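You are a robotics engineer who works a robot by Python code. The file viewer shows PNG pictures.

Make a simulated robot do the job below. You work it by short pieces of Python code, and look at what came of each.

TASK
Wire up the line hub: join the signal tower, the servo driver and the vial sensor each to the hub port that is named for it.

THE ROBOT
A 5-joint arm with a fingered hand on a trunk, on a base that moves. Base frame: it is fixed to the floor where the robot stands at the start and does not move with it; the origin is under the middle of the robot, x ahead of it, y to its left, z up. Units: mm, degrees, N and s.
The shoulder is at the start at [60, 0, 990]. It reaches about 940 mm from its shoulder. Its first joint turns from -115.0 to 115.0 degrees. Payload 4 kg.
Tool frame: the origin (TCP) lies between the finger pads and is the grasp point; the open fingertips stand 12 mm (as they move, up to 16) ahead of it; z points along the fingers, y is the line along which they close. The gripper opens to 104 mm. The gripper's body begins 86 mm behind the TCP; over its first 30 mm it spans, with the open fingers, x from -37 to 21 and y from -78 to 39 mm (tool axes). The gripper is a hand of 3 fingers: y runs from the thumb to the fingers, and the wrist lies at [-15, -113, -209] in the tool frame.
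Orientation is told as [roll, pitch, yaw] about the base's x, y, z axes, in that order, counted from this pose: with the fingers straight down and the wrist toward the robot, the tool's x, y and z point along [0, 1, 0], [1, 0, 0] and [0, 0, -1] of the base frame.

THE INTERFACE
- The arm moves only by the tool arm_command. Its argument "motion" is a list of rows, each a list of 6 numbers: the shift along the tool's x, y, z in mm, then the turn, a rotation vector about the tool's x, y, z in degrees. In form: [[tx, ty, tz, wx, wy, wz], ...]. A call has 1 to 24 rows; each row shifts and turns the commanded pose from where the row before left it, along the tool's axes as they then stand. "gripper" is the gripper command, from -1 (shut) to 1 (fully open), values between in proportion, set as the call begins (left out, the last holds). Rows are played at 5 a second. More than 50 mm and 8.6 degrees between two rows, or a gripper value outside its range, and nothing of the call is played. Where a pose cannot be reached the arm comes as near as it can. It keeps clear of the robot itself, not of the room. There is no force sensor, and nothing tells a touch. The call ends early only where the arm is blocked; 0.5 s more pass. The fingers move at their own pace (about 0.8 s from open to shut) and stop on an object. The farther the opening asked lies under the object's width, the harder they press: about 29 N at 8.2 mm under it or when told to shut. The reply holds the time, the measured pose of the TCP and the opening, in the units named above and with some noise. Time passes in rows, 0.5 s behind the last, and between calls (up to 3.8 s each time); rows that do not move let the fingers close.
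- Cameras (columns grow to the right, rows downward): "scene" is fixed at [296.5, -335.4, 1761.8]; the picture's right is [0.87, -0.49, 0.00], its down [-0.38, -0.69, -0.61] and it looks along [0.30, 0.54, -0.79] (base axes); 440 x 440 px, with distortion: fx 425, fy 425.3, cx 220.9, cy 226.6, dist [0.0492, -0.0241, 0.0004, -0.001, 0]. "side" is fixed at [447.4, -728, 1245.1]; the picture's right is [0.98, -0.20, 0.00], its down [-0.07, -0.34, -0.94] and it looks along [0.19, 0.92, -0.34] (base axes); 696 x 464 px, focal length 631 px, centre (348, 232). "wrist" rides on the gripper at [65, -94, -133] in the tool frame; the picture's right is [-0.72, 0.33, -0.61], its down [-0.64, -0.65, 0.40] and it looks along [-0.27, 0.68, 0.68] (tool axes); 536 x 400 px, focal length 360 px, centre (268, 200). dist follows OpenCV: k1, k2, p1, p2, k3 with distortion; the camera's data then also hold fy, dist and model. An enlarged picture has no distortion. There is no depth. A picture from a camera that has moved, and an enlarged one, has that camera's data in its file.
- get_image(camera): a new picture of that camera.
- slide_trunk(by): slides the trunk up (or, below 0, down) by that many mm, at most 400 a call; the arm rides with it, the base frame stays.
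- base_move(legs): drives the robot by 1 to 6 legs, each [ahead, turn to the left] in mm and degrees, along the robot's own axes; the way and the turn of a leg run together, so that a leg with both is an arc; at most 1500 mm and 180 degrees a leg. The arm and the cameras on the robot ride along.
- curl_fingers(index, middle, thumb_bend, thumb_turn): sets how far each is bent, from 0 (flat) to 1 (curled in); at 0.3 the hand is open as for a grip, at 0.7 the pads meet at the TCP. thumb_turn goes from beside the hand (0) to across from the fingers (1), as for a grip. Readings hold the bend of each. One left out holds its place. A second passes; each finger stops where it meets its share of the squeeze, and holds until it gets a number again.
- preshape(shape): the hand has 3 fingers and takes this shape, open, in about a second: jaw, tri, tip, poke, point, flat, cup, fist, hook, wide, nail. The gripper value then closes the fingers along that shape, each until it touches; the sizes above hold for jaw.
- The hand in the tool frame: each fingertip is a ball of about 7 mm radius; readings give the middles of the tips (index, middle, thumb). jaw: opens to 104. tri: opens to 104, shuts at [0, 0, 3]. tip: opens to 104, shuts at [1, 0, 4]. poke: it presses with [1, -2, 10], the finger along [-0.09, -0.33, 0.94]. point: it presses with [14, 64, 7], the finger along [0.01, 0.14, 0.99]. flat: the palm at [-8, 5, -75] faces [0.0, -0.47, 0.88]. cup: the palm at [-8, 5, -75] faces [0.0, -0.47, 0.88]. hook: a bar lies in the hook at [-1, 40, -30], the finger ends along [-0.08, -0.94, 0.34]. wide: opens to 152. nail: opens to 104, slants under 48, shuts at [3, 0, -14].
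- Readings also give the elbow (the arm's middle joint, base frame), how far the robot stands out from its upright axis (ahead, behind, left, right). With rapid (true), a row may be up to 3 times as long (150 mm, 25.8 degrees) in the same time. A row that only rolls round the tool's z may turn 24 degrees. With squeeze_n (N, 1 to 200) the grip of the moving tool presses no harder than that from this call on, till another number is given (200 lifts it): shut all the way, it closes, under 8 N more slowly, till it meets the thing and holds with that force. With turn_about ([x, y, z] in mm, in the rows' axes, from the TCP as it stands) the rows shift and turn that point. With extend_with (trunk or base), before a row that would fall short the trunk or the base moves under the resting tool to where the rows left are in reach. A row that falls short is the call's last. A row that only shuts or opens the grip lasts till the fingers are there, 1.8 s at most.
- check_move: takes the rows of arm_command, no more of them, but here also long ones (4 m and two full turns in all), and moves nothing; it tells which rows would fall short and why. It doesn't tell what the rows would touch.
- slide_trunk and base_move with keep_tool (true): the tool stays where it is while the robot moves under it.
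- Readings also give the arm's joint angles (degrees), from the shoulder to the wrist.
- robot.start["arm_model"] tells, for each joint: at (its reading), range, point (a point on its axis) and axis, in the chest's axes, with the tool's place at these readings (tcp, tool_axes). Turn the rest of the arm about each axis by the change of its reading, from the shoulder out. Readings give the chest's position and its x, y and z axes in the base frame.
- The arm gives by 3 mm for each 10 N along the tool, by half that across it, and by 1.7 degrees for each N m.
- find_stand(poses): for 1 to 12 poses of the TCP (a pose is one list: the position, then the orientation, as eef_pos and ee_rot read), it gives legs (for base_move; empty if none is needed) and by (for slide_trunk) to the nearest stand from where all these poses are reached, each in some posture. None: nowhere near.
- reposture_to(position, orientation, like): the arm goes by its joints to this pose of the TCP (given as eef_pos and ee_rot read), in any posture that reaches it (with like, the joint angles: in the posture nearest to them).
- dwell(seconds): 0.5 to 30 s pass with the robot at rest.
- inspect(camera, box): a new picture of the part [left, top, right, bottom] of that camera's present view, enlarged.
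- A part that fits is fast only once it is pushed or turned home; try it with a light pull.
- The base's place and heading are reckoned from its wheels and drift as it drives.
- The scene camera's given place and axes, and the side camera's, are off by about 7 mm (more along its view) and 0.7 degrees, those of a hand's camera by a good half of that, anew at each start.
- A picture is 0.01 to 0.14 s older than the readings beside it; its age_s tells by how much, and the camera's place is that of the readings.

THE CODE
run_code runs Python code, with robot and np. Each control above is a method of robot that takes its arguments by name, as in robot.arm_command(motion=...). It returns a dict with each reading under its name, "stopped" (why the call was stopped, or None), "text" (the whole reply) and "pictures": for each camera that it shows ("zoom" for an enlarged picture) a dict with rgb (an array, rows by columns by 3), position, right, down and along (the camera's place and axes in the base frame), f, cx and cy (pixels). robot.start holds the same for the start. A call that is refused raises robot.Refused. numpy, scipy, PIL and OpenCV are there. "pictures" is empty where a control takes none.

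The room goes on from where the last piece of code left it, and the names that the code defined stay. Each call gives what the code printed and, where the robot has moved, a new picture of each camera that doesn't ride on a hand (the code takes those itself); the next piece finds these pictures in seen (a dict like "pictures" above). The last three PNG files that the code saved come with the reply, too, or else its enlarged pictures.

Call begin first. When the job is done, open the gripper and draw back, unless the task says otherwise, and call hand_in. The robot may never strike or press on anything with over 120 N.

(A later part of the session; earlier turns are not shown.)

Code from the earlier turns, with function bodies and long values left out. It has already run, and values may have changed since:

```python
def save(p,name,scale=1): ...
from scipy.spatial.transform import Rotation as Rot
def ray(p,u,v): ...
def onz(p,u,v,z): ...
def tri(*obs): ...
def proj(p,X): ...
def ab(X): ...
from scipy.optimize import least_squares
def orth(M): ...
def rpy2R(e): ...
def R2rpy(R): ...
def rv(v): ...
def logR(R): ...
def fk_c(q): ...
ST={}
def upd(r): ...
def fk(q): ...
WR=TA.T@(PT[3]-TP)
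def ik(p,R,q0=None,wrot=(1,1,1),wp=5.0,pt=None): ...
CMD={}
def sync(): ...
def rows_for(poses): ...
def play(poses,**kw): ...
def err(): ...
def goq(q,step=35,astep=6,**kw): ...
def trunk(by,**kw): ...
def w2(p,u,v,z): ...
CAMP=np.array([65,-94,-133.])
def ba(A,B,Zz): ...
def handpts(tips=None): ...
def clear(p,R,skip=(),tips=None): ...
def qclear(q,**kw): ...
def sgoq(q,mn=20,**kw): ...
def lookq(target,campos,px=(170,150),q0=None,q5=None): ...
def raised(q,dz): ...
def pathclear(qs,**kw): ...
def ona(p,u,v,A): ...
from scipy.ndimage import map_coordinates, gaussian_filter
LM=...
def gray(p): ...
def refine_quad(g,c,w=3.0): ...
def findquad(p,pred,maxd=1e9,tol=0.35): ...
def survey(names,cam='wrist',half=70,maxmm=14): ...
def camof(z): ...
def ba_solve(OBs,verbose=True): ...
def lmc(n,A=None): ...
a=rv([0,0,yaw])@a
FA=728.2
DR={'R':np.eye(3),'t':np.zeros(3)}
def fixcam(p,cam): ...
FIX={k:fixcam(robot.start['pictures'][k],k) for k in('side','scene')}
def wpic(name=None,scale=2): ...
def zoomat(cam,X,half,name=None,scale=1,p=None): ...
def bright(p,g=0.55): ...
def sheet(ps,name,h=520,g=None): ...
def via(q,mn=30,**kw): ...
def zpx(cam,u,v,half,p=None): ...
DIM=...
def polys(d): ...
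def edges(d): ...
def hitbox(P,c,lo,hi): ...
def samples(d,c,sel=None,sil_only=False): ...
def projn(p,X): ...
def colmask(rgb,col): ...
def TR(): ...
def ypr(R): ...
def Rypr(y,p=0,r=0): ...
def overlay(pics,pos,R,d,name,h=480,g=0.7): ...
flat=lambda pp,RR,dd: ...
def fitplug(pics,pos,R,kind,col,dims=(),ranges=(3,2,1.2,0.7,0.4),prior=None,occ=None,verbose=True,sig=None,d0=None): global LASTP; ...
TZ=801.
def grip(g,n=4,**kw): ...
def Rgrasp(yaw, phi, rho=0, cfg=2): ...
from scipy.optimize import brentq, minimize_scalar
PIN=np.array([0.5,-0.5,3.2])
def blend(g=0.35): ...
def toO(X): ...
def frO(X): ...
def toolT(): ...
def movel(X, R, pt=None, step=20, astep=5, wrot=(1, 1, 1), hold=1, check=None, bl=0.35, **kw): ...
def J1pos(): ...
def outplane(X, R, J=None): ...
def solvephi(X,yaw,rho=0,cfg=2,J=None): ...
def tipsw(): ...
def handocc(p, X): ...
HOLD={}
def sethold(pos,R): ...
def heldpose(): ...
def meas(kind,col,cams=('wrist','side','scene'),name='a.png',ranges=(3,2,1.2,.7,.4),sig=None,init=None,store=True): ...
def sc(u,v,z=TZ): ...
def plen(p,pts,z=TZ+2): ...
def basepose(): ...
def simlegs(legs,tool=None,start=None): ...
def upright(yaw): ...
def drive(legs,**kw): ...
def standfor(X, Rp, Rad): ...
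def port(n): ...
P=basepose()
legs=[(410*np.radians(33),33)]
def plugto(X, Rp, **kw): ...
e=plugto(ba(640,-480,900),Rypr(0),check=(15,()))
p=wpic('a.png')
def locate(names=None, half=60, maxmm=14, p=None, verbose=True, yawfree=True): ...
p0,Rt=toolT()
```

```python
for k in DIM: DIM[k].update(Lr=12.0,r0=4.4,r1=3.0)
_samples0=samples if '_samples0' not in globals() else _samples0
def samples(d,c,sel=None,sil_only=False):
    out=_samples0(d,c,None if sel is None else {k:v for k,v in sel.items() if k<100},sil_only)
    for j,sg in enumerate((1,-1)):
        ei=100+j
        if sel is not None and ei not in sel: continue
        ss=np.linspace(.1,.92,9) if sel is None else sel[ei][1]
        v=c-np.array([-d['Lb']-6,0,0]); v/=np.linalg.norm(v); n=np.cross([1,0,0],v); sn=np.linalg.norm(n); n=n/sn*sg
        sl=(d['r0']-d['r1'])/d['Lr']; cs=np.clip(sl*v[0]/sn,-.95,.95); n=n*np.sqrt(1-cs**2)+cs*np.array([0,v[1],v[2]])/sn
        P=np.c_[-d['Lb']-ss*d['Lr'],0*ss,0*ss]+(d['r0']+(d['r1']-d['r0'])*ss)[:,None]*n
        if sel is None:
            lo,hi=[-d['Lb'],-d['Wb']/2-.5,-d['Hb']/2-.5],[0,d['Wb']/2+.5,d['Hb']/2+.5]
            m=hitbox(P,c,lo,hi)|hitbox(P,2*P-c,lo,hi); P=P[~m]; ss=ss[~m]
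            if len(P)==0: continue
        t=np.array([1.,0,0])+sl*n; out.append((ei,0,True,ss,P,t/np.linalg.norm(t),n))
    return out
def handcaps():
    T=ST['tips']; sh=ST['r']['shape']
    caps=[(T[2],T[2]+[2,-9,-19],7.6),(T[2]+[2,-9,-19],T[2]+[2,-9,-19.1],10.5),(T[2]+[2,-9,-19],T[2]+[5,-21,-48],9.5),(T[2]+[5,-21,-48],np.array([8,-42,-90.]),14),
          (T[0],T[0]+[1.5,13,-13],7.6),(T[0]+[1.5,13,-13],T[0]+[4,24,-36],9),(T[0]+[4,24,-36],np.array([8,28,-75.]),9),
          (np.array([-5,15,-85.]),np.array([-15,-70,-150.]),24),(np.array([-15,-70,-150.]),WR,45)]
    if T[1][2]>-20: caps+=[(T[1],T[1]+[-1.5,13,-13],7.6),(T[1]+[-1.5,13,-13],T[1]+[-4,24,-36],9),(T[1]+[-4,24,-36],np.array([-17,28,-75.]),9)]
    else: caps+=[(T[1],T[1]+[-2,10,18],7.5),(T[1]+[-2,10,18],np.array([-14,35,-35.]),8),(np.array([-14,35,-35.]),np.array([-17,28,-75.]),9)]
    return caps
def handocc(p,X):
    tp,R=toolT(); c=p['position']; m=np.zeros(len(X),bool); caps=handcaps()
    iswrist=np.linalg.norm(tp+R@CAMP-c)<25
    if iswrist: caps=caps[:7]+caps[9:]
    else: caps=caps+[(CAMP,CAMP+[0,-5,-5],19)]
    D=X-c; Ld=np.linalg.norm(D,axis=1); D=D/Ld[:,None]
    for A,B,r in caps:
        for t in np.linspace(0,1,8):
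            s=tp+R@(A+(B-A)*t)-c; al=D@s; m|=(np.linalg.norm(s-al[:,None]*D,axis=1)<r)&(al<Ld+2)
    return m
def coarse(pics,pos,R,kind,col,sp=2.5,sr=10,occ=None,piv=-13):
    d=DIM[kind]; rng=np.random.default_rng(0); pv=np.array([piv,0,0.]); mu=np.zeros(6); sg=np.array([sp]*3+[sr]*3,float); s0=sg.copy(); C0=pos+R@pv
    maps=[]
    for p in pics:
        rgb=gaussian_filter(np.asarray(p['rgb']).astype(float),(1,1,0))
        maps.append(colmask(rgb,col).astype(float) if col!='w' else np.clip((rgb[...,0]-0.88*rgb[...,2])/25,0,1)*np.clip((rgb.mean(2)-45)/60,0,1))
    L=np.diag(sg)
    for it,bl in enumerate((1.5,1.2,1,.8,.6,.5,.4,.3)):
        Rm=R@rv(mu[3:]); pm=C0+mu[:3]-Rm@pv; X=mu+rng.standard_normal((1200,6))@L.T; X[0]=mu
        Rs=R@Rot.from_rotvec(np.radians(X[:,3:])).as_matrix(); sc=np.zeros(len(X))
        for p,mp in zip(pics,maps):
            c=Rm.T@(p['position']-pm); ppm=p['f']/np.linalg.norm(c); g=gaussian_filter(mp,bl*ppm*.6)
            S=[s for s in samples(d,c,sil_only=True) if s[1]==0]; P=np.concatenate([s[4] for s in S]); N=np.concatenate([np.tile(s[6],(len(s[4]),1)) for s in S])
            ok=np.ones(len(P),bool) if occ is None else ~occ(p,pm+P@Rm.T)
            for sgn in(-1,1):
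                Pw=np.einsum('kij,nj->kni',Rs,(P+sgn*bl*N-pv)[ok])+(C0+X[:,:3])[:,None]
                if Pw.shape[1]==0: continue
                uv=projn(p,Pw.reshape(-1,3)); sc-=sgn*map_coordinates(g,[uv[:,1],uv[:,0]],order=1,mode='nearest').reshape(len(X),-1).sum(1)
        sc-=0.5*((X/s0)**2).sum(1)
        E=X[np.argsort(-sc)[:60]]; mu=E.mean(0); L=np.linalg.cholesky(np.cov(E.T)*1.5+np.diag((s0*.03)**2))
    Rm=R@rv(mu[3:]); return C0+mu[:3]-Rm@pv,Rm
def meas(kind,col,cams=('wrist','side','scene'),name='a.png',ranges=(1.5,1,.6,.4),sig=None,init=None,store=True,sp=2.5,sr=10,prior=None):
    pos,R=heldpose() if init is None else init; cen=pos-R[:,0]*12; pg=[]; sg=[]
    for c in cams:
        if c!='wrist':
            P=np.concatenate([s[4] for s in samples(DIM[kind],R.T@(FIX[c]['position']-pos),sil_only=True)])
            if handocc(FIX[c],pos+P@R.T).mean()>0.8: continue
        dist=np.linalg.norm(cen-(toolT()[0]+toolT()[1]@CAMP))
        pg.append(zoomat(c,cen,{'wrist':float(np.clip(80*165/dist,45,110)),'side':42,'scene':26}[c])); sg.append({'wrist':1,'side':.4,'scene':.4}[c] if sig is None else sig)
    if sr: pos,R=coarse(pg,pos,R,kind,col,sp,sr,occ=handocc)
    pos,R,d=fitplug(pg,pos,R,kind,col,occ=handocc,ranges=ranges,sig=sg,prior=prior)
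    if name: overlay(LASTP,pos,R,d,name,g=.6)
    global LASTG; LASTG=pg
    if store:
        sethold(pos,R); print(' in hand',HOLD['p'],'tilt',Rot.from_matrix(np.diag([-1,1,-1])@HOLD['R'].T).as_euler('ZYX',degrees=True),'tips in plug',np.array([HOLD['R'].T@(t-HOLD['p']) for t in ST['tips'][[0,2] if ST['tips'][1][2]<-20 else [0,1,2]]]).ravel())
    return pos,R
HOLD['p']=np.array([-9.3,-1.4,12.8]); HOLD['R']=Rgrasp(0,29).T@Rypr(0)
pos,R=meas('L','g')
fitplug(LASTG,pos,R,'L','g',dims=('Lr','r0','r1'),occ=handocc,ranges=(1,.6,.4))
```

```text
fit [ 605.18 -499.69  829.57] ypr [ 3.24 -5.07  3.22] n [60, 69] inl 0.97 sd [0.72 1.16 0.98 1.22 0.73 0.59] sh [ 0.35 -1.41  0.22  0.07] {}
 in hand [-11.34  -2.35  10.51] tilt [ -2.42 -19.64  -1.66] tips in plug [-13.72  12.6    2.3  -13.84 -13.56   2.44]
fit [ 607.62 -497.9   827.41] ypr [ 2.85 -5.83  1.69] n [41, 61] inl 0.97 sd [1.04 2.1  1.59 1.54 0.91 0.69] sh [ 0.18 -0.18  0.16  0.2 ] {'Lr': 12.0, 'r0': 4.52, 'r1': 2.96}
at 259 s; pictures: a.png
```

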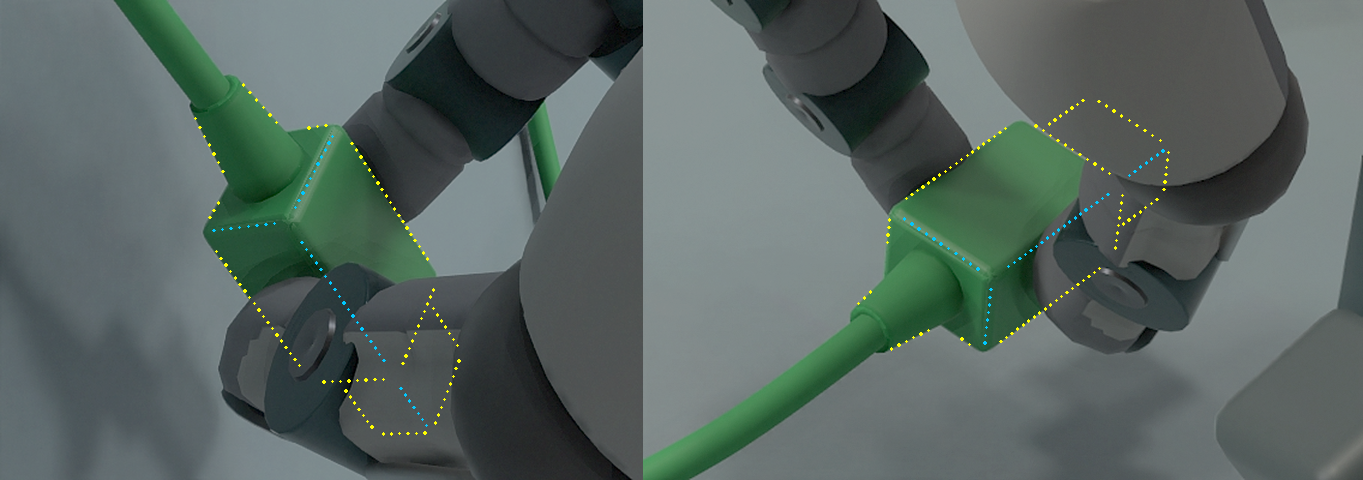

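```python
for k in DIM: DIM[k].update(r0=4.5,r1=3.0)
def tipprior(pp,RR,dd):
    p,Rt=toolT(); T=np.array([RR.T@(p+Rt@t-pp) for t in ST['tips']])
    return np.array([(T[0,1]+T[2,1])/2/0.8])
ZP=TZ+6.25
def flatz(pp,RR,dd): return np.r_[ypr(RR)[1:]*0.7,(pp[2]-ZP)/0.5]
Xport=port('sensor')-a*16+[0,0,2]
phi=solvephi(Xport,0); print('phi for port',phi)
Xs=ba(610,-500,ZP+0.5)
yw=brentq(lambda y: outplane(Xs-Rypr(y)[:,0]*14,Rypr(y)@HOLD['R'].T),-40,40); print('yaw',yw)
print(plugto(Xs+[0,0,8],Rypr(yw),check=(10,('table',)))); print(plugto(Xs,Rypr(yw),step=4),tipsw())
r=grip(-0.35); print(r['finger_gap'])
pos,R=meas('L','g',prior=flatz,sp=4,sr=12)
```

```text
phi for port 25.257356864082467
yaw -0.7628890037751757
[-0.  0.  0.]
[-0.  0.  0.] [[ 596.51 -487.17  809.26]
 [ 584.17 -503.2   871.44]
 [ 597.69 -513.96  809.62]]
39.0
fit [ 608.94 -500.1   807.38] ypr [-0.94  0.36 -0.15] n [117, 58, 27] inl 0.99 sd [0.39 0.32 0.35 0.74 0.46 0.43] sh [-1.23 -0.29 -0.03 -0.01  0.08 -0.13] {}
 in hand [-9.99 -2.39  9.7 ] tilt [ -2.56 -20.06  -1.84] tips in plug [-12.97  25.54   2.65 -10.22 -26.99   1.84]
at 263 s; pictures: scene, side, a.png
```

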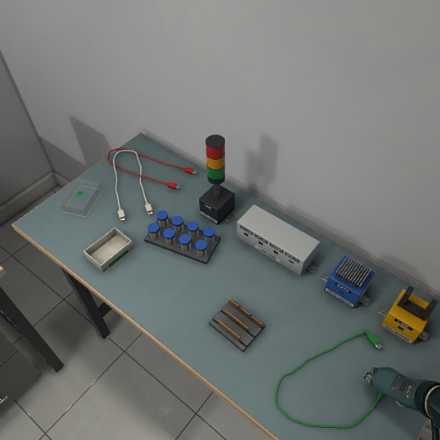

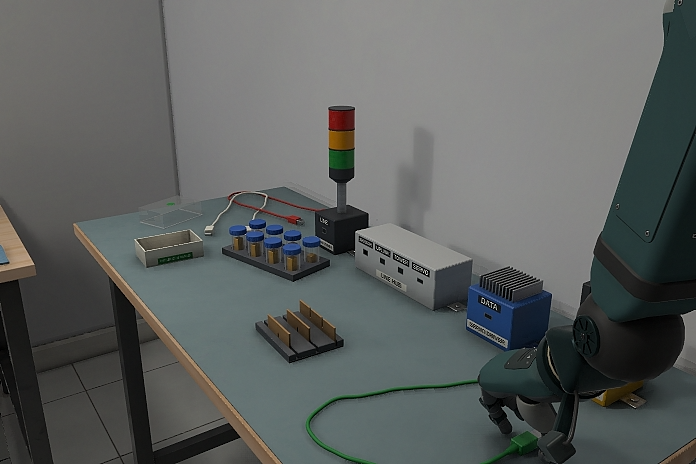

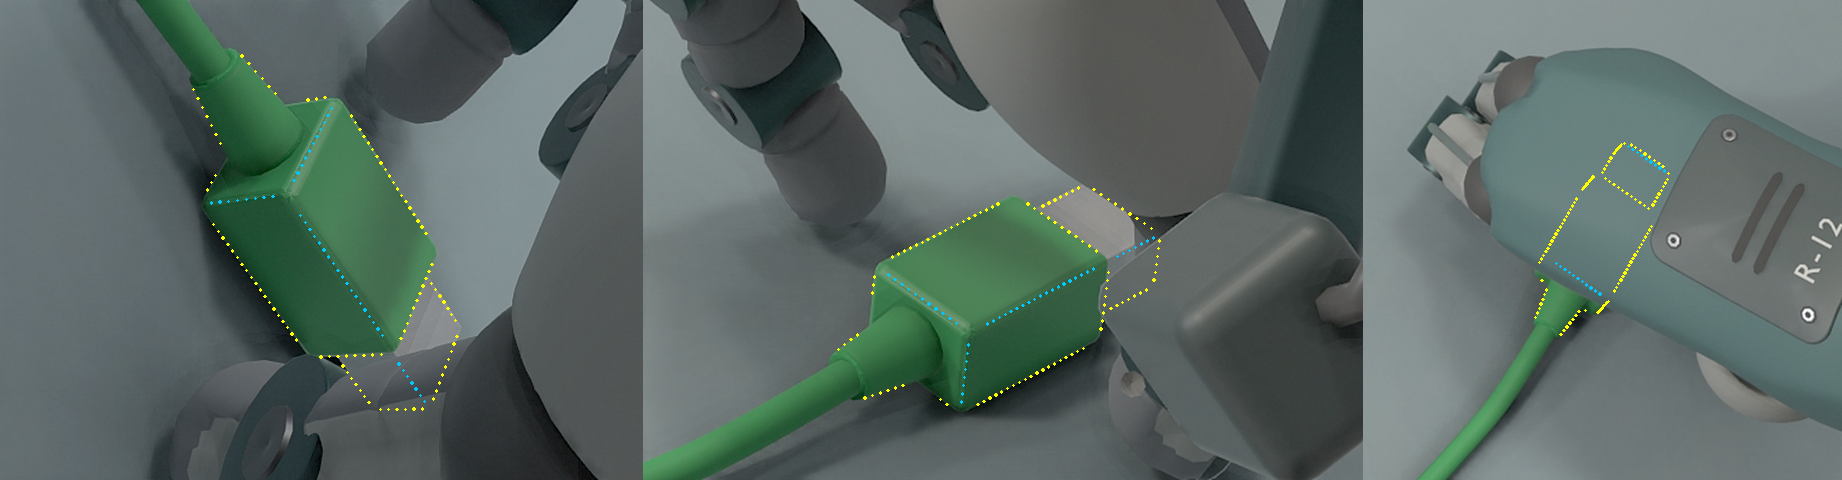

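```python
def pickpose(pos,R,phi,cfg=2,back=15,h=8.0):
    Xg=pos-R[:,0]*back; Xg[2]=TZ+h; y0=ypr(R)[0]
    yw=brentq(lambda y: outplane(Xg,Rgrasp(y,phi,0,cfg)),y0-45,y0+45); print('skew %.1f'%(yw-y0))
    return Xg,Rgrasp(yw,phi,0,cfg)
Xg,Rg=pickpose(pos,R,26)
movel(Xg+[0,0,4],Rg,step=4); movel(Xg,Rg,step=4); print(tipsw(),err())
sethold(pos,R)
r=grip(-1,n=8,squeeze_n=13); print(r['finger_gap'],r['fingertips'])
movel(Xg+[0,0,33],Rg,step=8); upd(robot.dwell(seconds=3)); print(ST['r']['finger_gap'],ST['tips'].ravel())
pos,R=meas('L','g',prior=tipprior)
```

```text
skew 10.9
[[ 590.92 -477.08  808.56]
 [ 581.04 -506.77  858.39]
 [ 598.62 -523.75  809.55]] (array([ 0.6, -0.7,  0.1]), array([ 0.1,  0. , -0.1]))
10.7 [[0.6, 12.2, 4.4], [-7.7, -2.6, -53.9], [-2.2, -14.5, 2.9]]
10.7 [  0.9  10.4   4.1  -8.8  -2.3 -59.6   0.  -13.4   3. ]
fit [ 611.04 -498.56  838.48] ypr [ 4.6  -3.06  0.91] n [53, 60] inl 0.93 sd [0.76 1.02 0.98 1.79 1.39 1.12] sh [ 0.3   0.08 -0.09 -0.  ] {}
 in hand [-13.39  -3.44  11.55] tilt [ -5.35 -22.87   0.58] tips in plug [-17.23  12.36   1.19 -14.71 -11.29   2.77]
at 273 s; pictures: scene, side, a.png
```

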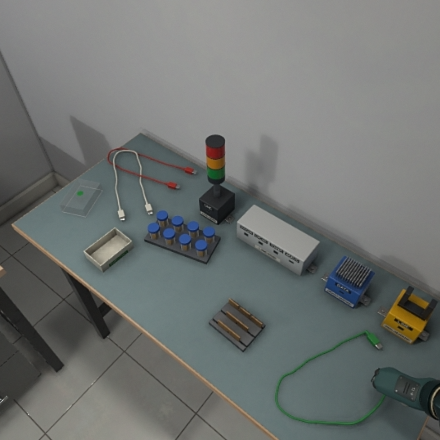

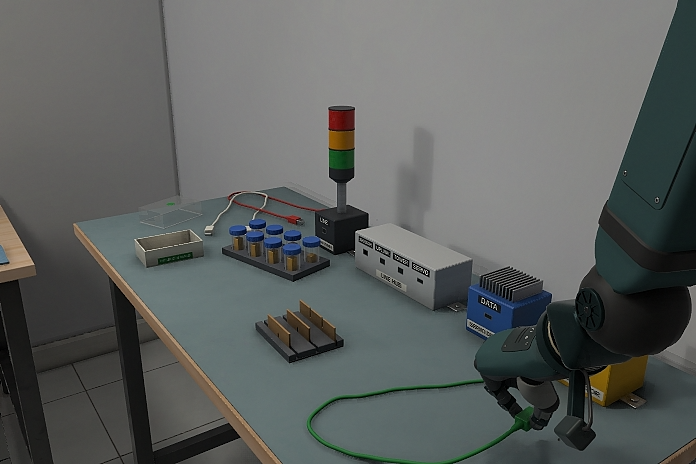

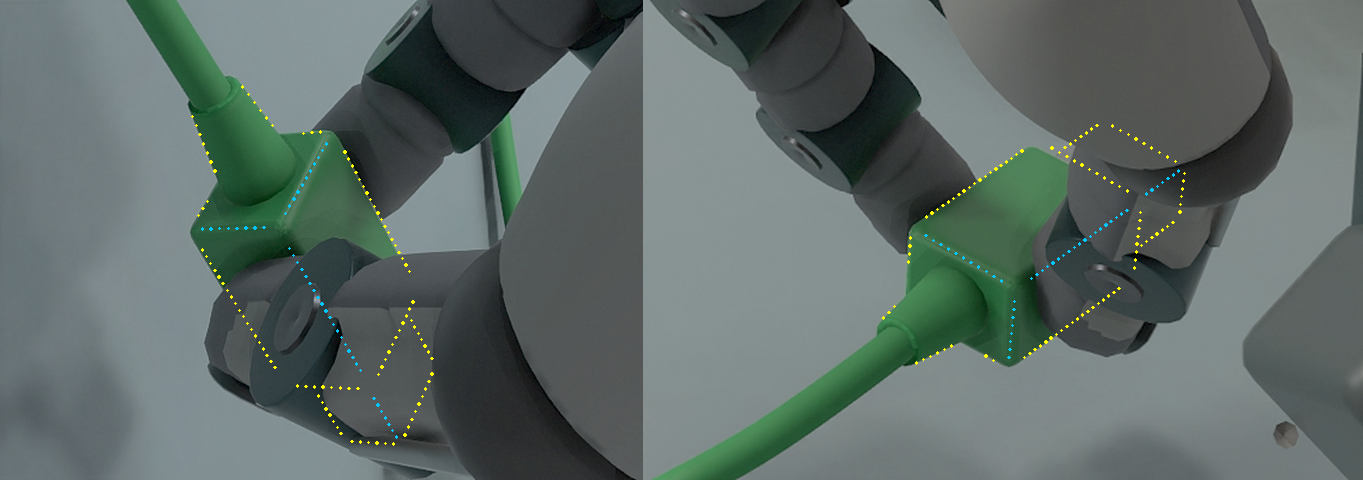

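```python
def op_hold(X,Rp,J=None):
    Rt=Rp@HOLD['R'].T; return outplane(X-Rt@HOLD['p']+Rt@PIN,Rt,J)
def trim(X,Rp=None):
    Rp=Rypr(0) if Rp is None else Rp; P=basepose(); J=frO(J1pos()); d=ba(np.cos(np.radians(P[2])),np.sin(np.radians(P[2])),0)
    s=brentq(lambda s: op_hold(X,Rp,J+d*s),-300,300); print('out of plane now %.1f, ahead by %.0f'%(op_hold(X,Rp),s)); return s
s=trim(port('sensor')-a*9); simlegs([(s,0)])
plugto(ba(640,-480,880),Rypr(0),check=(10,()))
drive([(s,0)]); 
e=plugto(ba(670,-470,860),Rypr(0),check=(10,())); print(e)
locate()
e=plugto(port('sensor')-a*22,Rypr(0),step=8,check=(10,())); print(e,err(),ST['q'])
wpic('b.png')
pos,R=meas('L','g',prior=tipprior,sr=5,sp=1.5)
```

```text
out of plane now 5.5, ahead by 72
end [  401.92 -1010.68   -11.06] min dist {'tabletop': 403, 'legR': 432, 'rwall': 444} 
stopped None [] base [  403.03 -1008.66   -10.86] q [-78.5  45.2 110.5 -17.9 -35.7] tool [ 693.   -491.71  884.4 ]
[-0.14  2.05  1.7 ]
locate ['pSENSOR', 'pUPLINK', 'lSENSOR', 'psensor'] shift [ 2.27 -1.24 -0.38] yaw -0.08 res [0.48 9.35 0.26 0.06]
[-0.01  0.44  0.37] (array([-0.2,  1.2,  0.2]), array([ 0. , -0. ,  0.1])) [-79.5  52.5 103.5 -18.2 -34.8]
fit [ 705.9  -467.73  841.21] ypr [ 4.33  0.86 -5.46] n [52, 56, 35] inl 0.99 sd [0.48 0.51 0.66 1.23 0.77 0.8 ] sh [-0.01  0.91 -0.21 -0.02 -0.46 -0.23] {}
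 in hand [-12.5   -4.48  11.36] tilt [  0.94 -23.38  -5.61] tips in plug [-15.51  14.36   2.65 -14.93  -9.08   3.19]
at 290 s; pictures: scene, side, b.png, a.png
```

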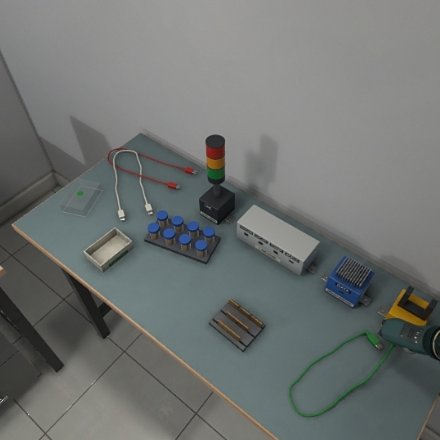

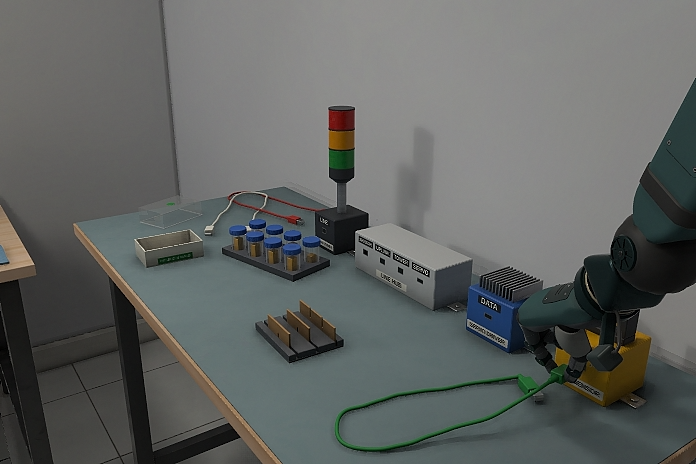

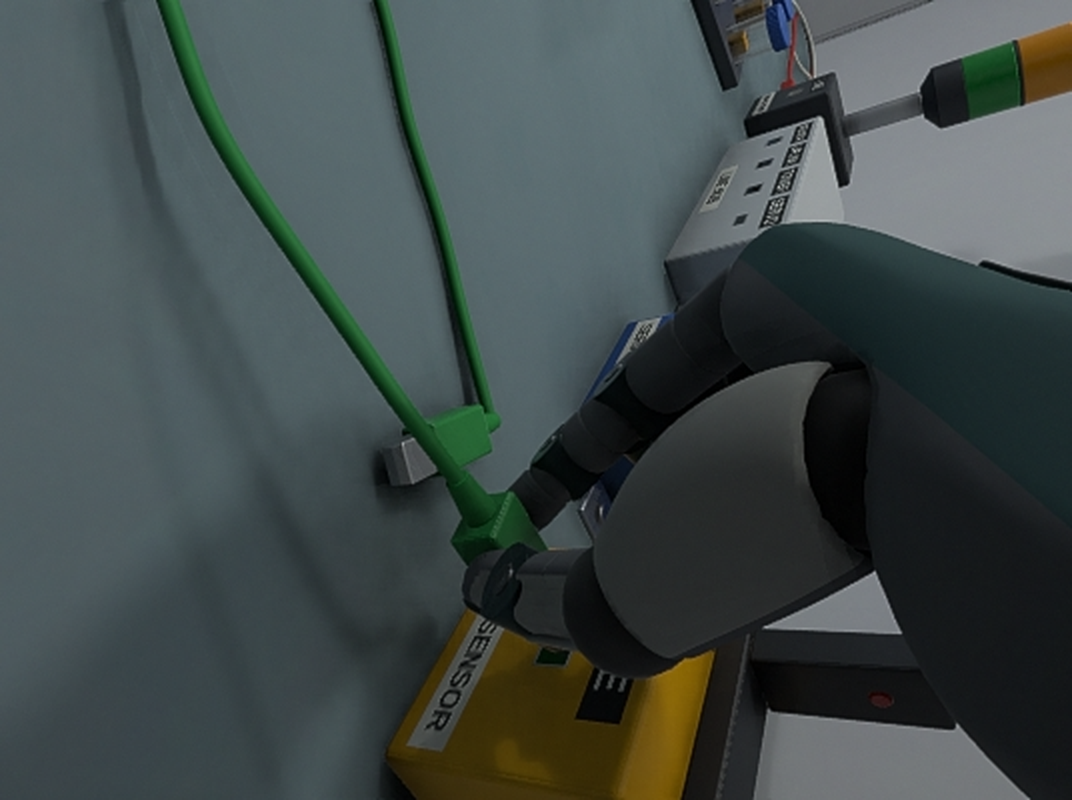

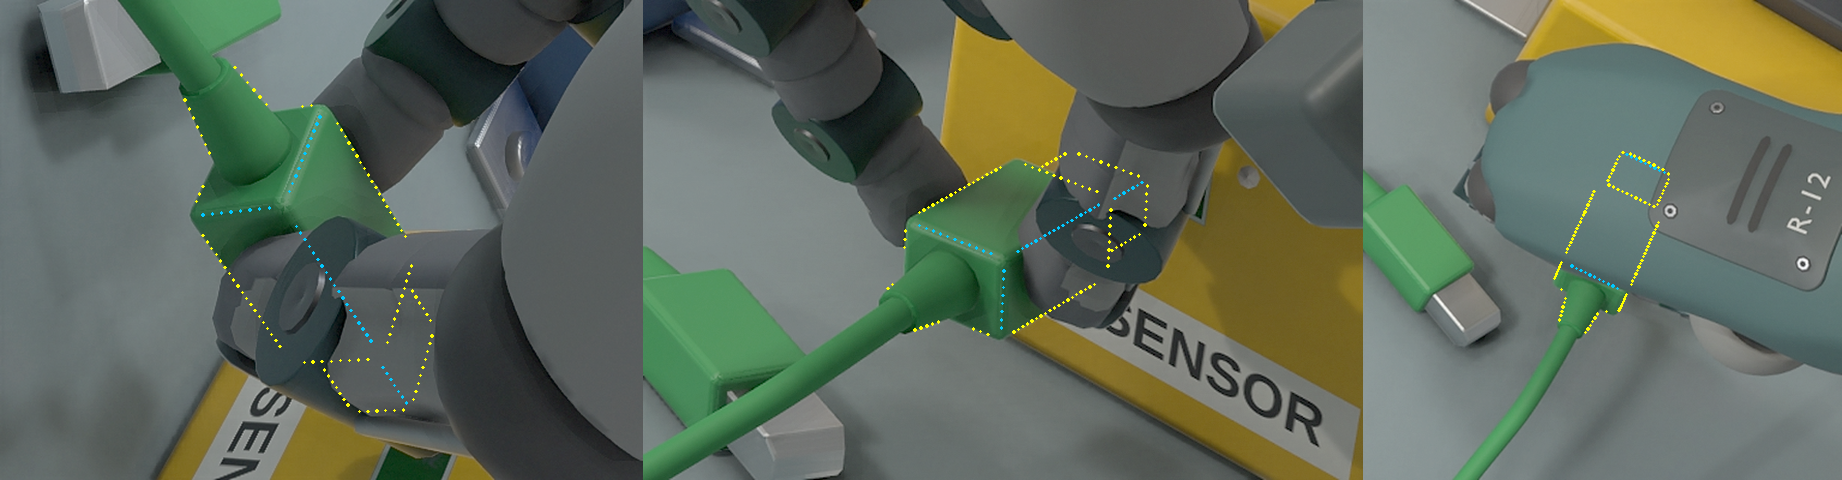

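```python
def cmdT(): return frO(CMD['p']),DR['R'].T@CMD['R']
def nudge(pos,R,tip,Rt,kind,step=4,gain=1.0,wrot=(1,1,1),**kw):
    # plug seen at (pos,R); move so that its nose tip is at 'tip' with orientation Rt
    p,Rc=cmdT(); t0=pos+R[:,0]*DIM[kind]['Ln']; pt=Rc.T@(t0-p)
    return movel(tip,rv(gain*logR(Rt@R.T))@Rc,pt=pt,step=step,astep=3,bl=0,wrot=wrot,**kw)
def report(pos,R,n,kind):
    t=pos+R[:,0]*DIM[kind]['Ln']; print('  tip-port (a,b,z)',ab(t)-ab(port(n)),' face gap %.1f'%(FA-pos@a),'ypr',ypr(R))
for i in range(2):
    e=nudge(pos,R,port('sensor')-a*4,Rypr(0),'L'); print('resid',TR().T@e)
    pos,R=meas('L','g',sr=4,sp=1.2); report(pos,R,'sensor','L')
```

```text
resid [0.41 0.99 1.08]
fit [ 711.54 -469.89  841.21] ypr [ 2.49 -0.13  3.19] n [49, 59, 36] inl 0.94 sd [0.45 0.48 0.59 1.44 0.55 0.48] sh [ 0.46  0.8  -0.05 -0.01 -0.08  0.08] {}
 in hand [-14.1   -3.13  11.13] tilt [  1.17 -22.26  -2.6 ] tips in plug [-16.5   13.53   1.38 -16.22 -11.2    1.57]
  tip-port (a,b,z) [-3.47 -0.8   0.11]  face gap 16.7 ypr [ 2.49 -0.13  3.19]
resid [0.75 1.78 1.75]
fit [ 711.13 -469.41  841.77] ypr [ 0.13  0.18 -0.72] n [49, 57, 38] inl 0.99 sd [0.47 0.57 0.68 1.29 0.83 0.8 ] sh [ 1.1   0.82 -0.08  0.07 -0.06  0.1 ] {}
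 in hand [-14.45  -4.34  10.58] tilt [  0.3  -20.85  -4.19] tips in plug [-16.95  14.31   1.59 -15.02  -8.7    1.53]
  tip-port (a,b,z) [-3.87 -0.86  0.6 ]  face gap 17.1 ypr [ 0.13  0.18 -0.72]
at 303 s; pictures: scene, side, a.png
```

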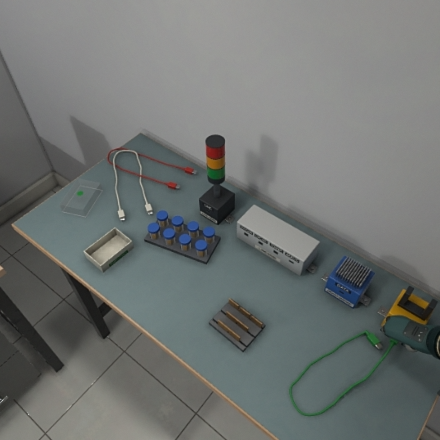

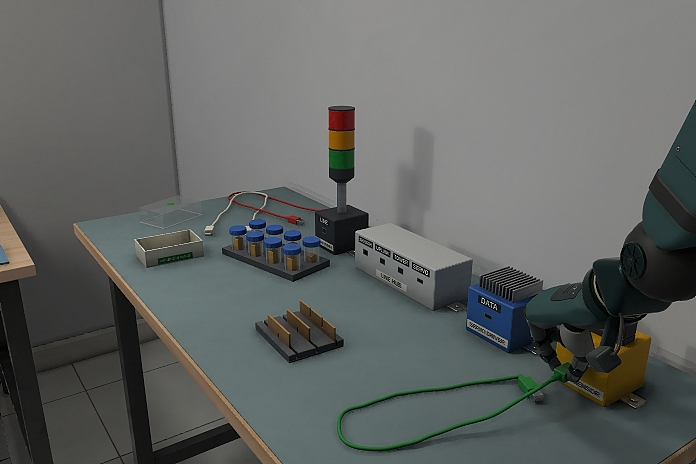

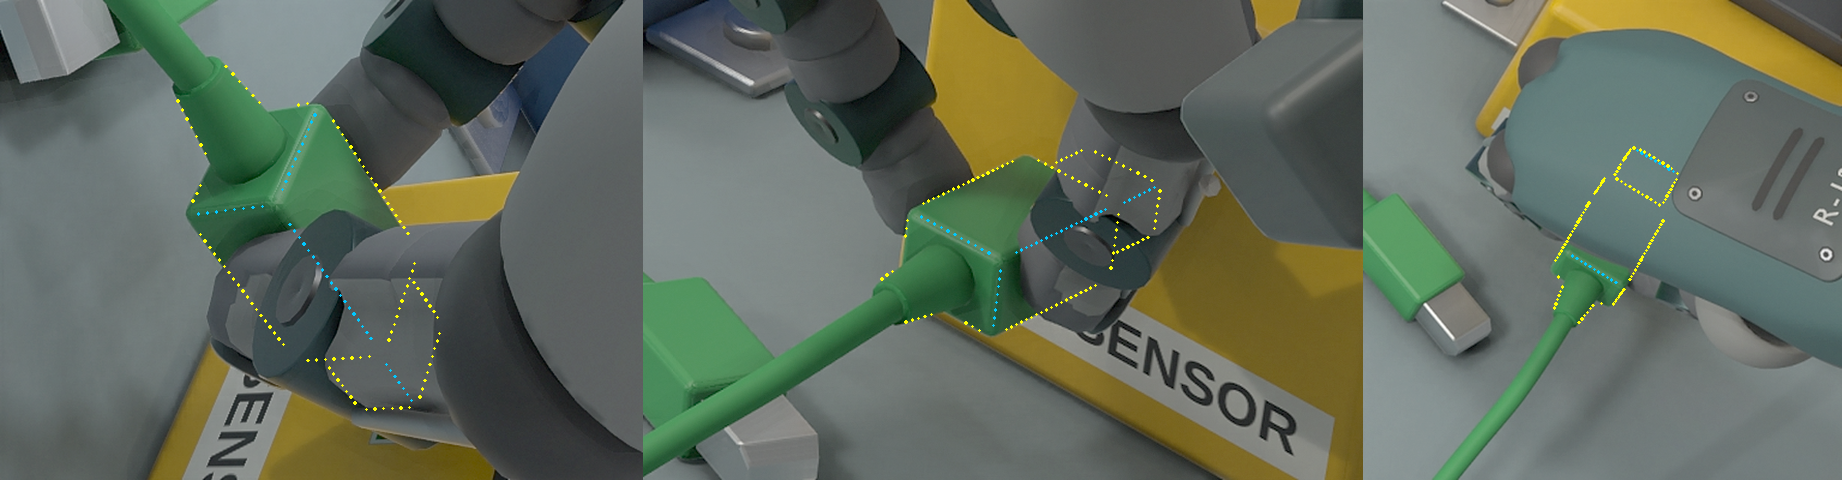

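```python
def shift(da=0,db=0,dz=0,step=2,**kw):
    p,Rc=cmdT(); return movel(p+Rc@HOLD['p']+ba(da,db,dz),Rc,pt=HOLD['p'],step=step,bl=0,**kw)
shift(2,0.7,-0.5); shift(5)
pos,R=meas('L','g',sr=4,sp=1.2,name='a.png'); report(pos,R,'sensor','L'); print(err(),ST['tips'].ravel())
if FA-pos@a<12:
    shift(5)
    pos,R=meas('L','g',sr=4,sp=1.2,name='b.png'); report(pos,R,'sensor','L'); print(err(),ST['tips'].ravel())
```

```text
fit [ 716.94 -469.14  841.53] ypr [-0.97  0.07 -1.94] n [43, 55, 40] inl 0.99 sd [0.47 0.53 0.64 1.27 0.71 0.71] sh [ 0.16  1.13 -0.14 -0.05 -0.02  0.06] {}
 in hand [-13.25  -4.84  10.26] tilt [ -0.09 -20.75  -5.38] tips in plug [-15.93  14.57   2.06 -15.63  -8.68   1.64]
  tip-port (a,b,z) [ 1.94 -0.85  0.39]  face gap 11.3 ypr [-0.97  0.07 -1.94]
(array([-0.3, -0.6, -0.6]), array([ 0. ,  0.2, -0.1])) [  0.9  10.4   4.1  -8.8  -2.3 -59.6   0.8 -12.8   2.4]
fit [ 721.17 -468.17  840.73] ypr [0.86 0.59 0.25] n [57, 53, 39] inl 0.97 sd [0.46 0.48 0.61 1.09 0.61 0.57] sh [ 0.34  0.48 -0.04  0.09 -0.08 -0.06] {}
 in hand [-11.72  -2.77  10.73] tilt [  0.91 -21.47  -2.74] tips in plug [-15.2   12.31   3.31 -13.98 -10.38   2.55]
  tip-port (a,b,z) [ 6.16  0.55 -0.54]  face gap 7.0 ypr [0.86 0.59 0.25]
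(array([ 0.6, -1.4, -0.6]), array([-0.2,  0.1,  0. ])) [  1.4   9.7   2.6  -8.8  -2.3 -59.6   0.2 -13.    2.8]
at 317 s; pictures: scene, side, a.png, b.png
```

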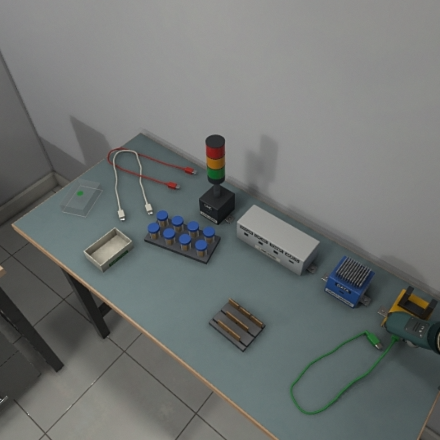

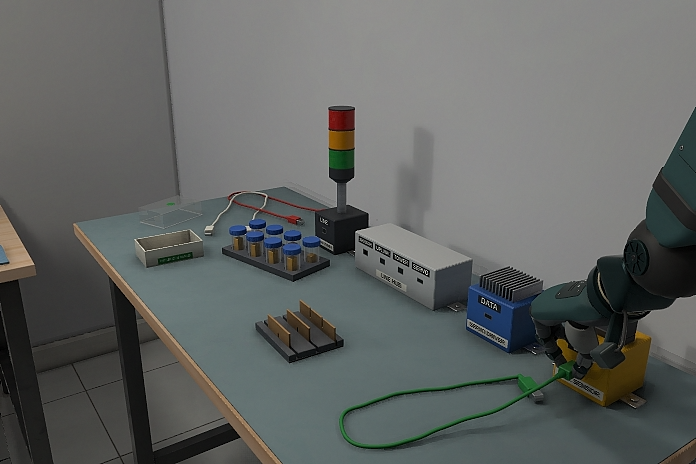

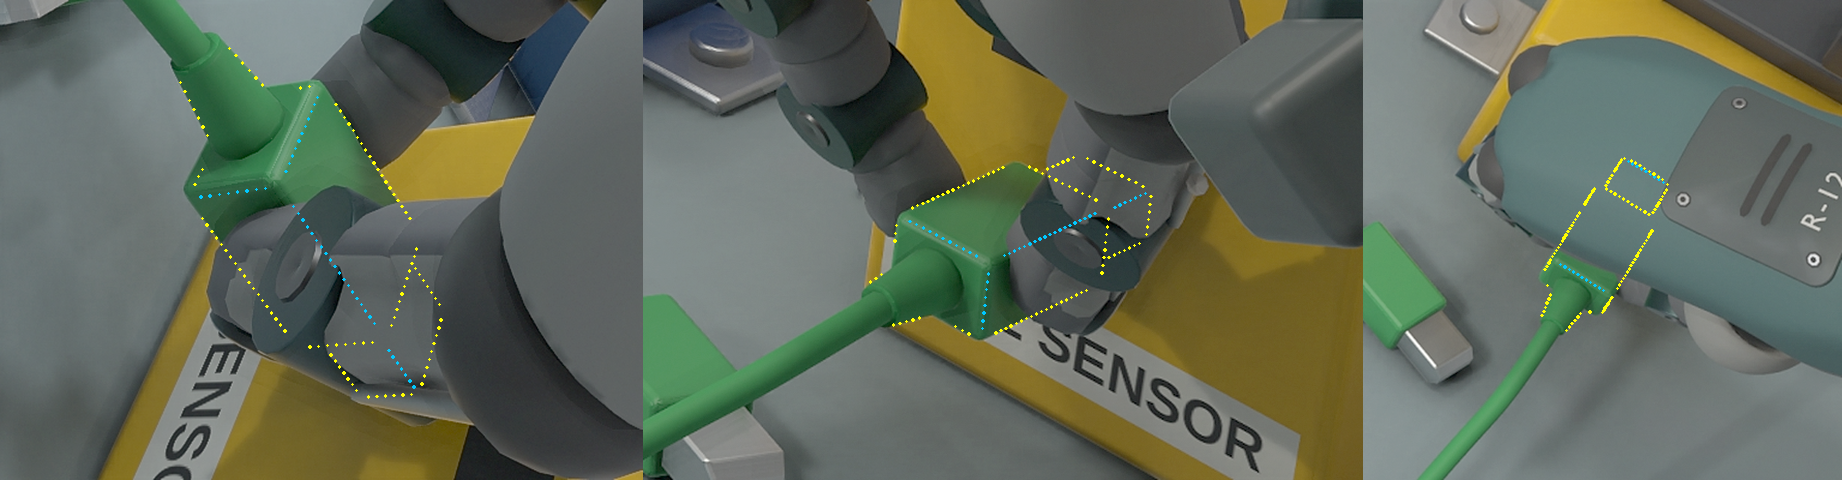

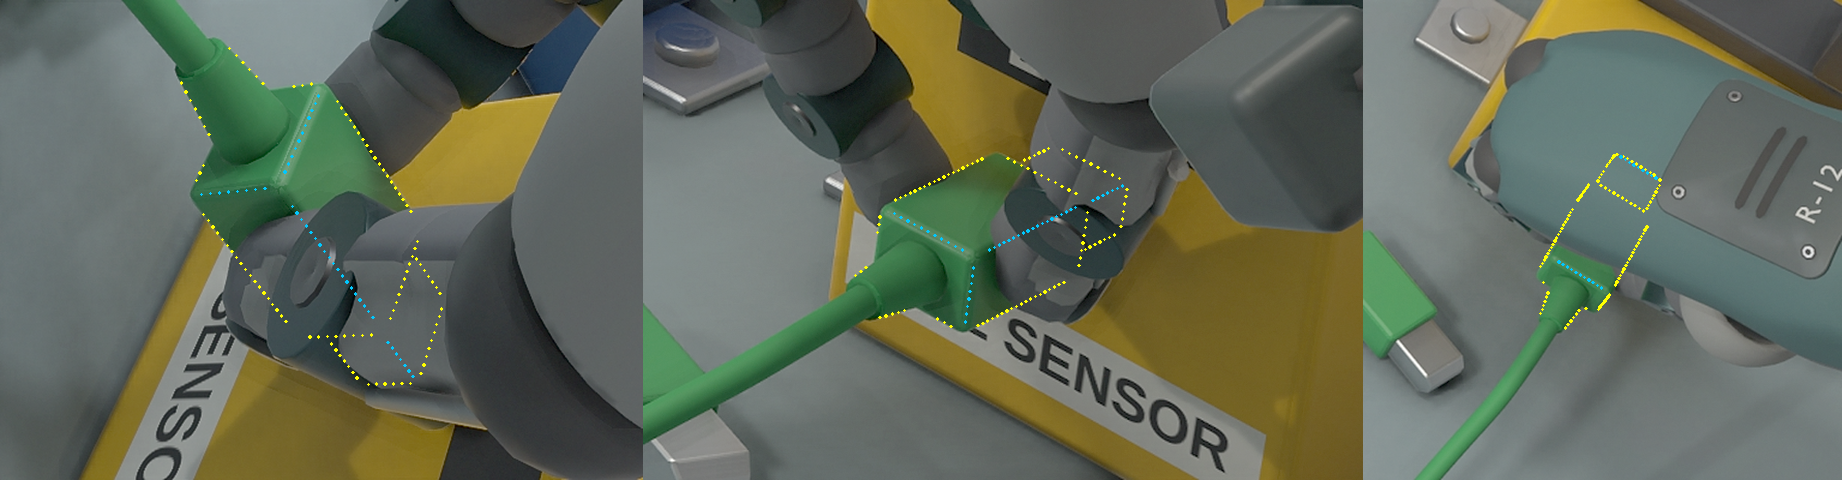

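```python
for i in range(3):
    shift(3.5,0.2)
    pos,R=meas('L','g',sr=3,sp=1.5,name='abc'[i]+'.png'); report(pos,R,'sensor','L'); print(err(),ST['tips'].ravel())
    if FA-pos@a<0.8: break
```

```text
fit [ 722.9  -469.    841.16] ypr [-0.44 -0.66 -1.6 ] n [52, 58, 40] inl 0.95 sd [0.46 0.52 0.65 1.23 0.69 0.65] sh [ 1.03 -1.12  0.13  0.24 -0.01 -0.07] {}
 in hand [-12.08  -4.69  10.47] tilt [  0.38 -20.41  -4.6 ] tips in plug [-16.04  14.75   1.86 -14.47  -7.4    2.1 ]
  tip-port (a,b,z) [ 7.89 -0.58  0.18]  face gap 5.3 ypr [-0.44 -0.66 -1.6 ]
(array([-1.6, -1.4, -0.4]), array([-0.2,  0. ,  0. ])) [  2.4  10.5   4.3  -8.8  -2.3 -59.6   0.7 -11.6   2.9]
fit [ 723.58 -468.74  841.2 ] ypr [-0.83 -0.58 -1.55] n [49, 54, 42] inl 0.95 sd [0.46 0.51 0.65 1.17 0.68 0.61] sh [ 0.94 -0.27  0.04  0.15 -0.02  0.  ] {}
 in hand [-9.95 -5.31  9.6 ] tilt [  0.08 -20.6   -4.56] tips in plug [-14.29  14.8    2.42 -13.74  -7.08   1.42]
  tip-port (a,b,z) [ 8.58 -0.41  0.21]  face gap 4.6 ypr [-0.83 -0.58 -1.55]
(array([-2.3, -0.9, -0.4]), array([-0.1,  0.1,  0.1])) [  2.6  10.    3.5  -8.8  -2.3 -59.6   2.4 -11.9   2.9]
fit [ 724.35 -468.99  841.58] ypr [-1.76 -2.01  0.18] n [56, 56, 44] inl 0.93 sd [0.47 0.53 0.64 1.22 0.76 0.65] sh [ 0.54  0.21  0.01  0.09 -0.07 -0.01] {}
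 in hand [-8.79 -4.37  9.79] tilt [ -1.42 -19.27  -2.65] tips in plug [-13.38  13.74   2.8  -13.01  -8.46   2.39]
  tip-port (a,b,z) [ 9.34 -0.87  0.91]  face gap 3.8 ypr [-1.76 -2.01  0.18]
(array([-3.4, -2.9,  0.5]), array([-0.2,  0.1,  0.1])) [  2.6  10.    3.5  -8.8  -2.3 -59.6   2.9 -12.2   2.8]
at 320 s; pictures: scene, side, a.png, b.png, c.png
```

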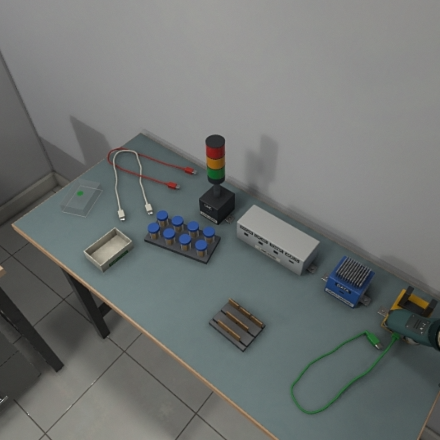

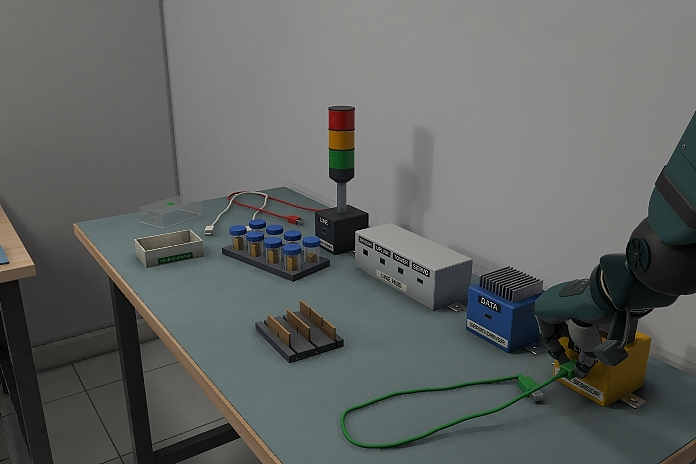

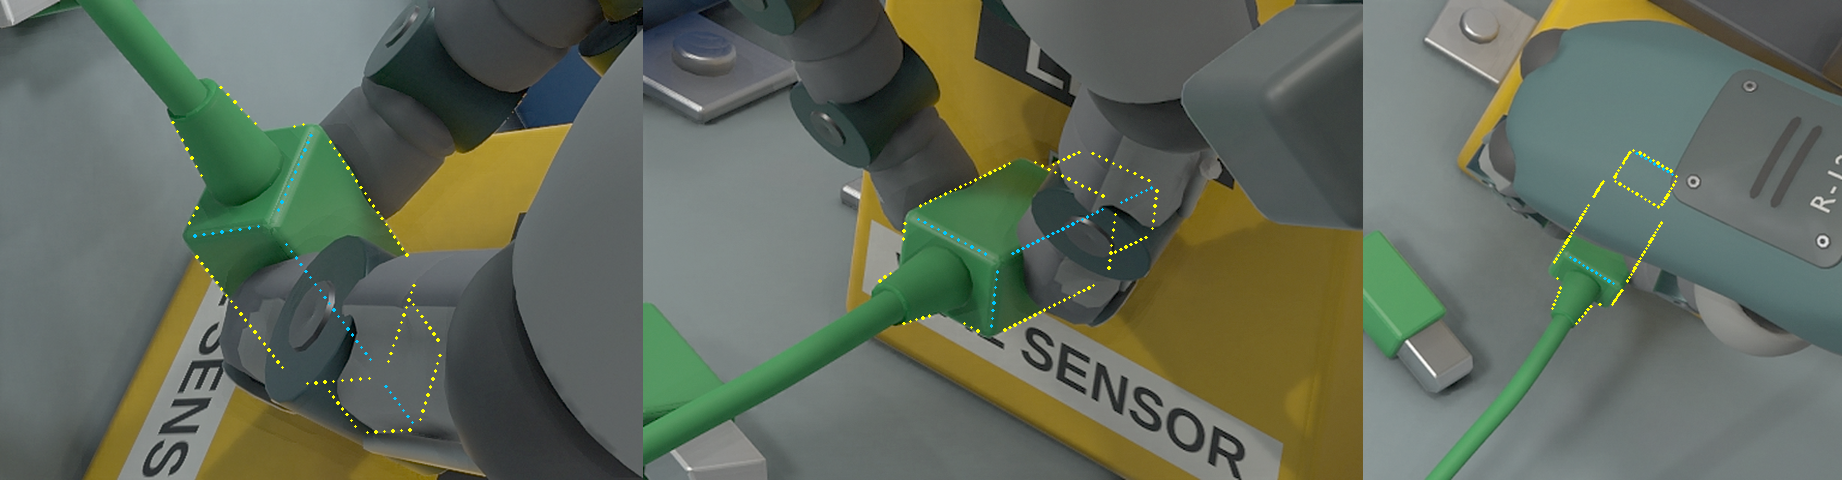

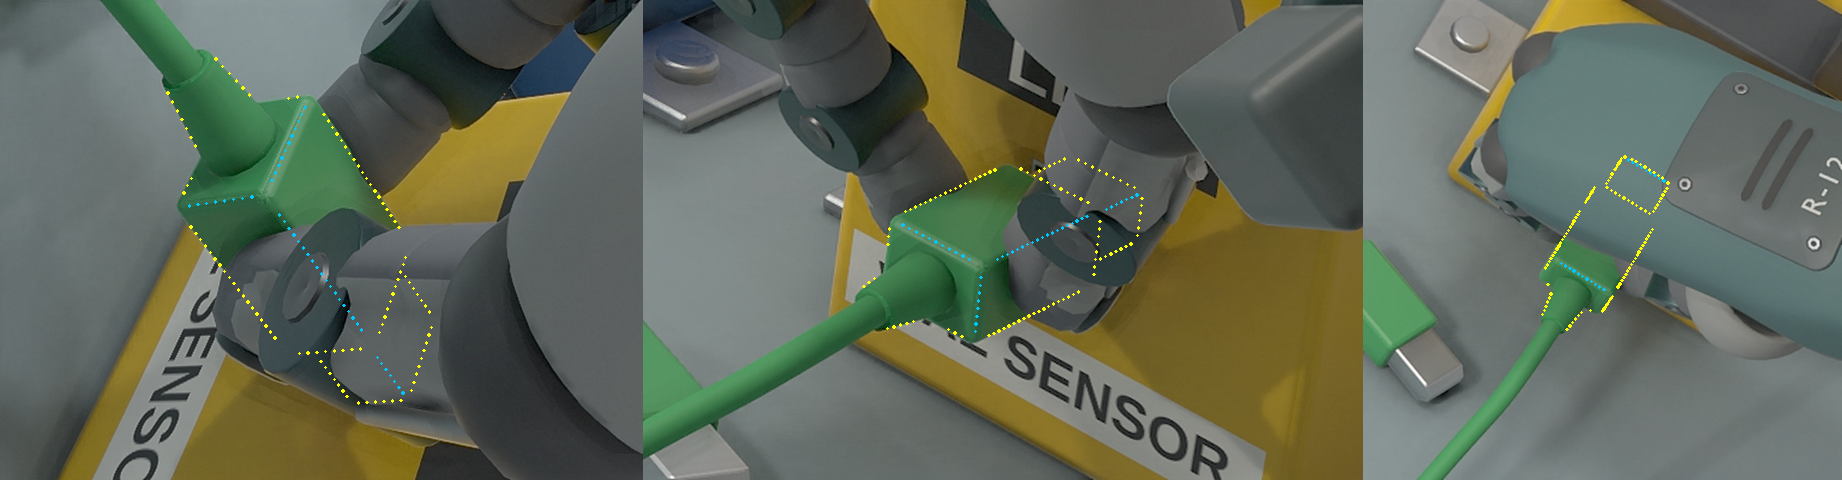

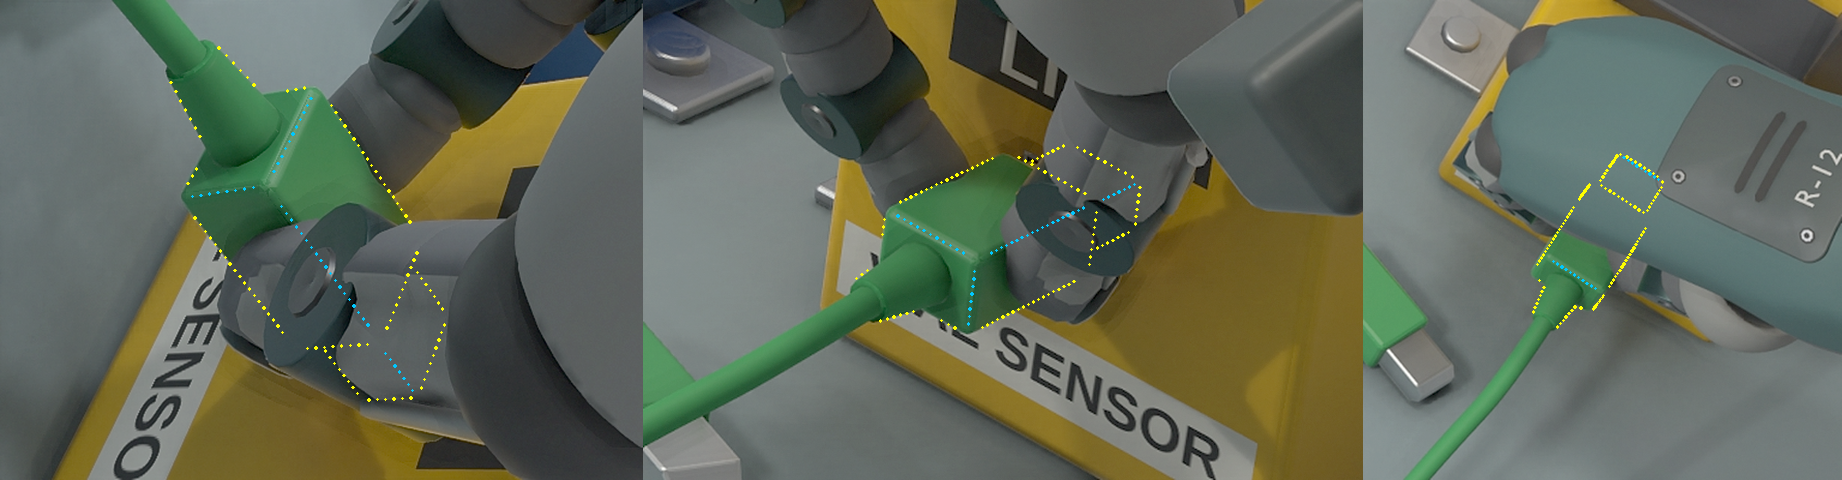

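```python
r=grip(-1,n=4,squeeze_n=28); print(r['finger_gap'],r['fingertips'])
for i in range(3):
    shift(2.5,0.0)
    pos,R=meas('L','g',sr=3,sp=1.5,name='abc'[i]+'.png'); report(pos,R,'sensor','L'); print(err(),ST['tips'].ravel())
    if FA-pos@a<0.8: break
```

```text
8.3 [[1.1, 9.9, 2.5], [-8.8, -2.3, -59.6], [2.4, -11.2, 2.4]]
fit [ 728.32 -467.79  840.97] ypr [-1.69  0.55  1.11] n [52, 55, 41] inl 0.97 sd [0.46 0.51 0.64 1.08 0.76 0.67] sh [ 0.91  0.52 -0.07  0.08 -0.02  0.07] {}
 in hand [-9.98 -3.29  9.47] tilt [ -1.73 -21.81  -1.37] tips in plug [-12.91  11.86   2.06 -13.58  -8.5    2.31]
  tip-port (a,b,z) [13.32  0.34 -0.29]  face gap -0.1 ypr [-1.69  0.55  1.11]
(array([-3. , -2.5, -0.8]), array([-0.3,  0.2,  0.1])) [  0.9   9.1   3.2  -8.8  -2.3 -59.6   2.  -11.2   2. ]
at 321 s; pictures: scene, side, a.png
```

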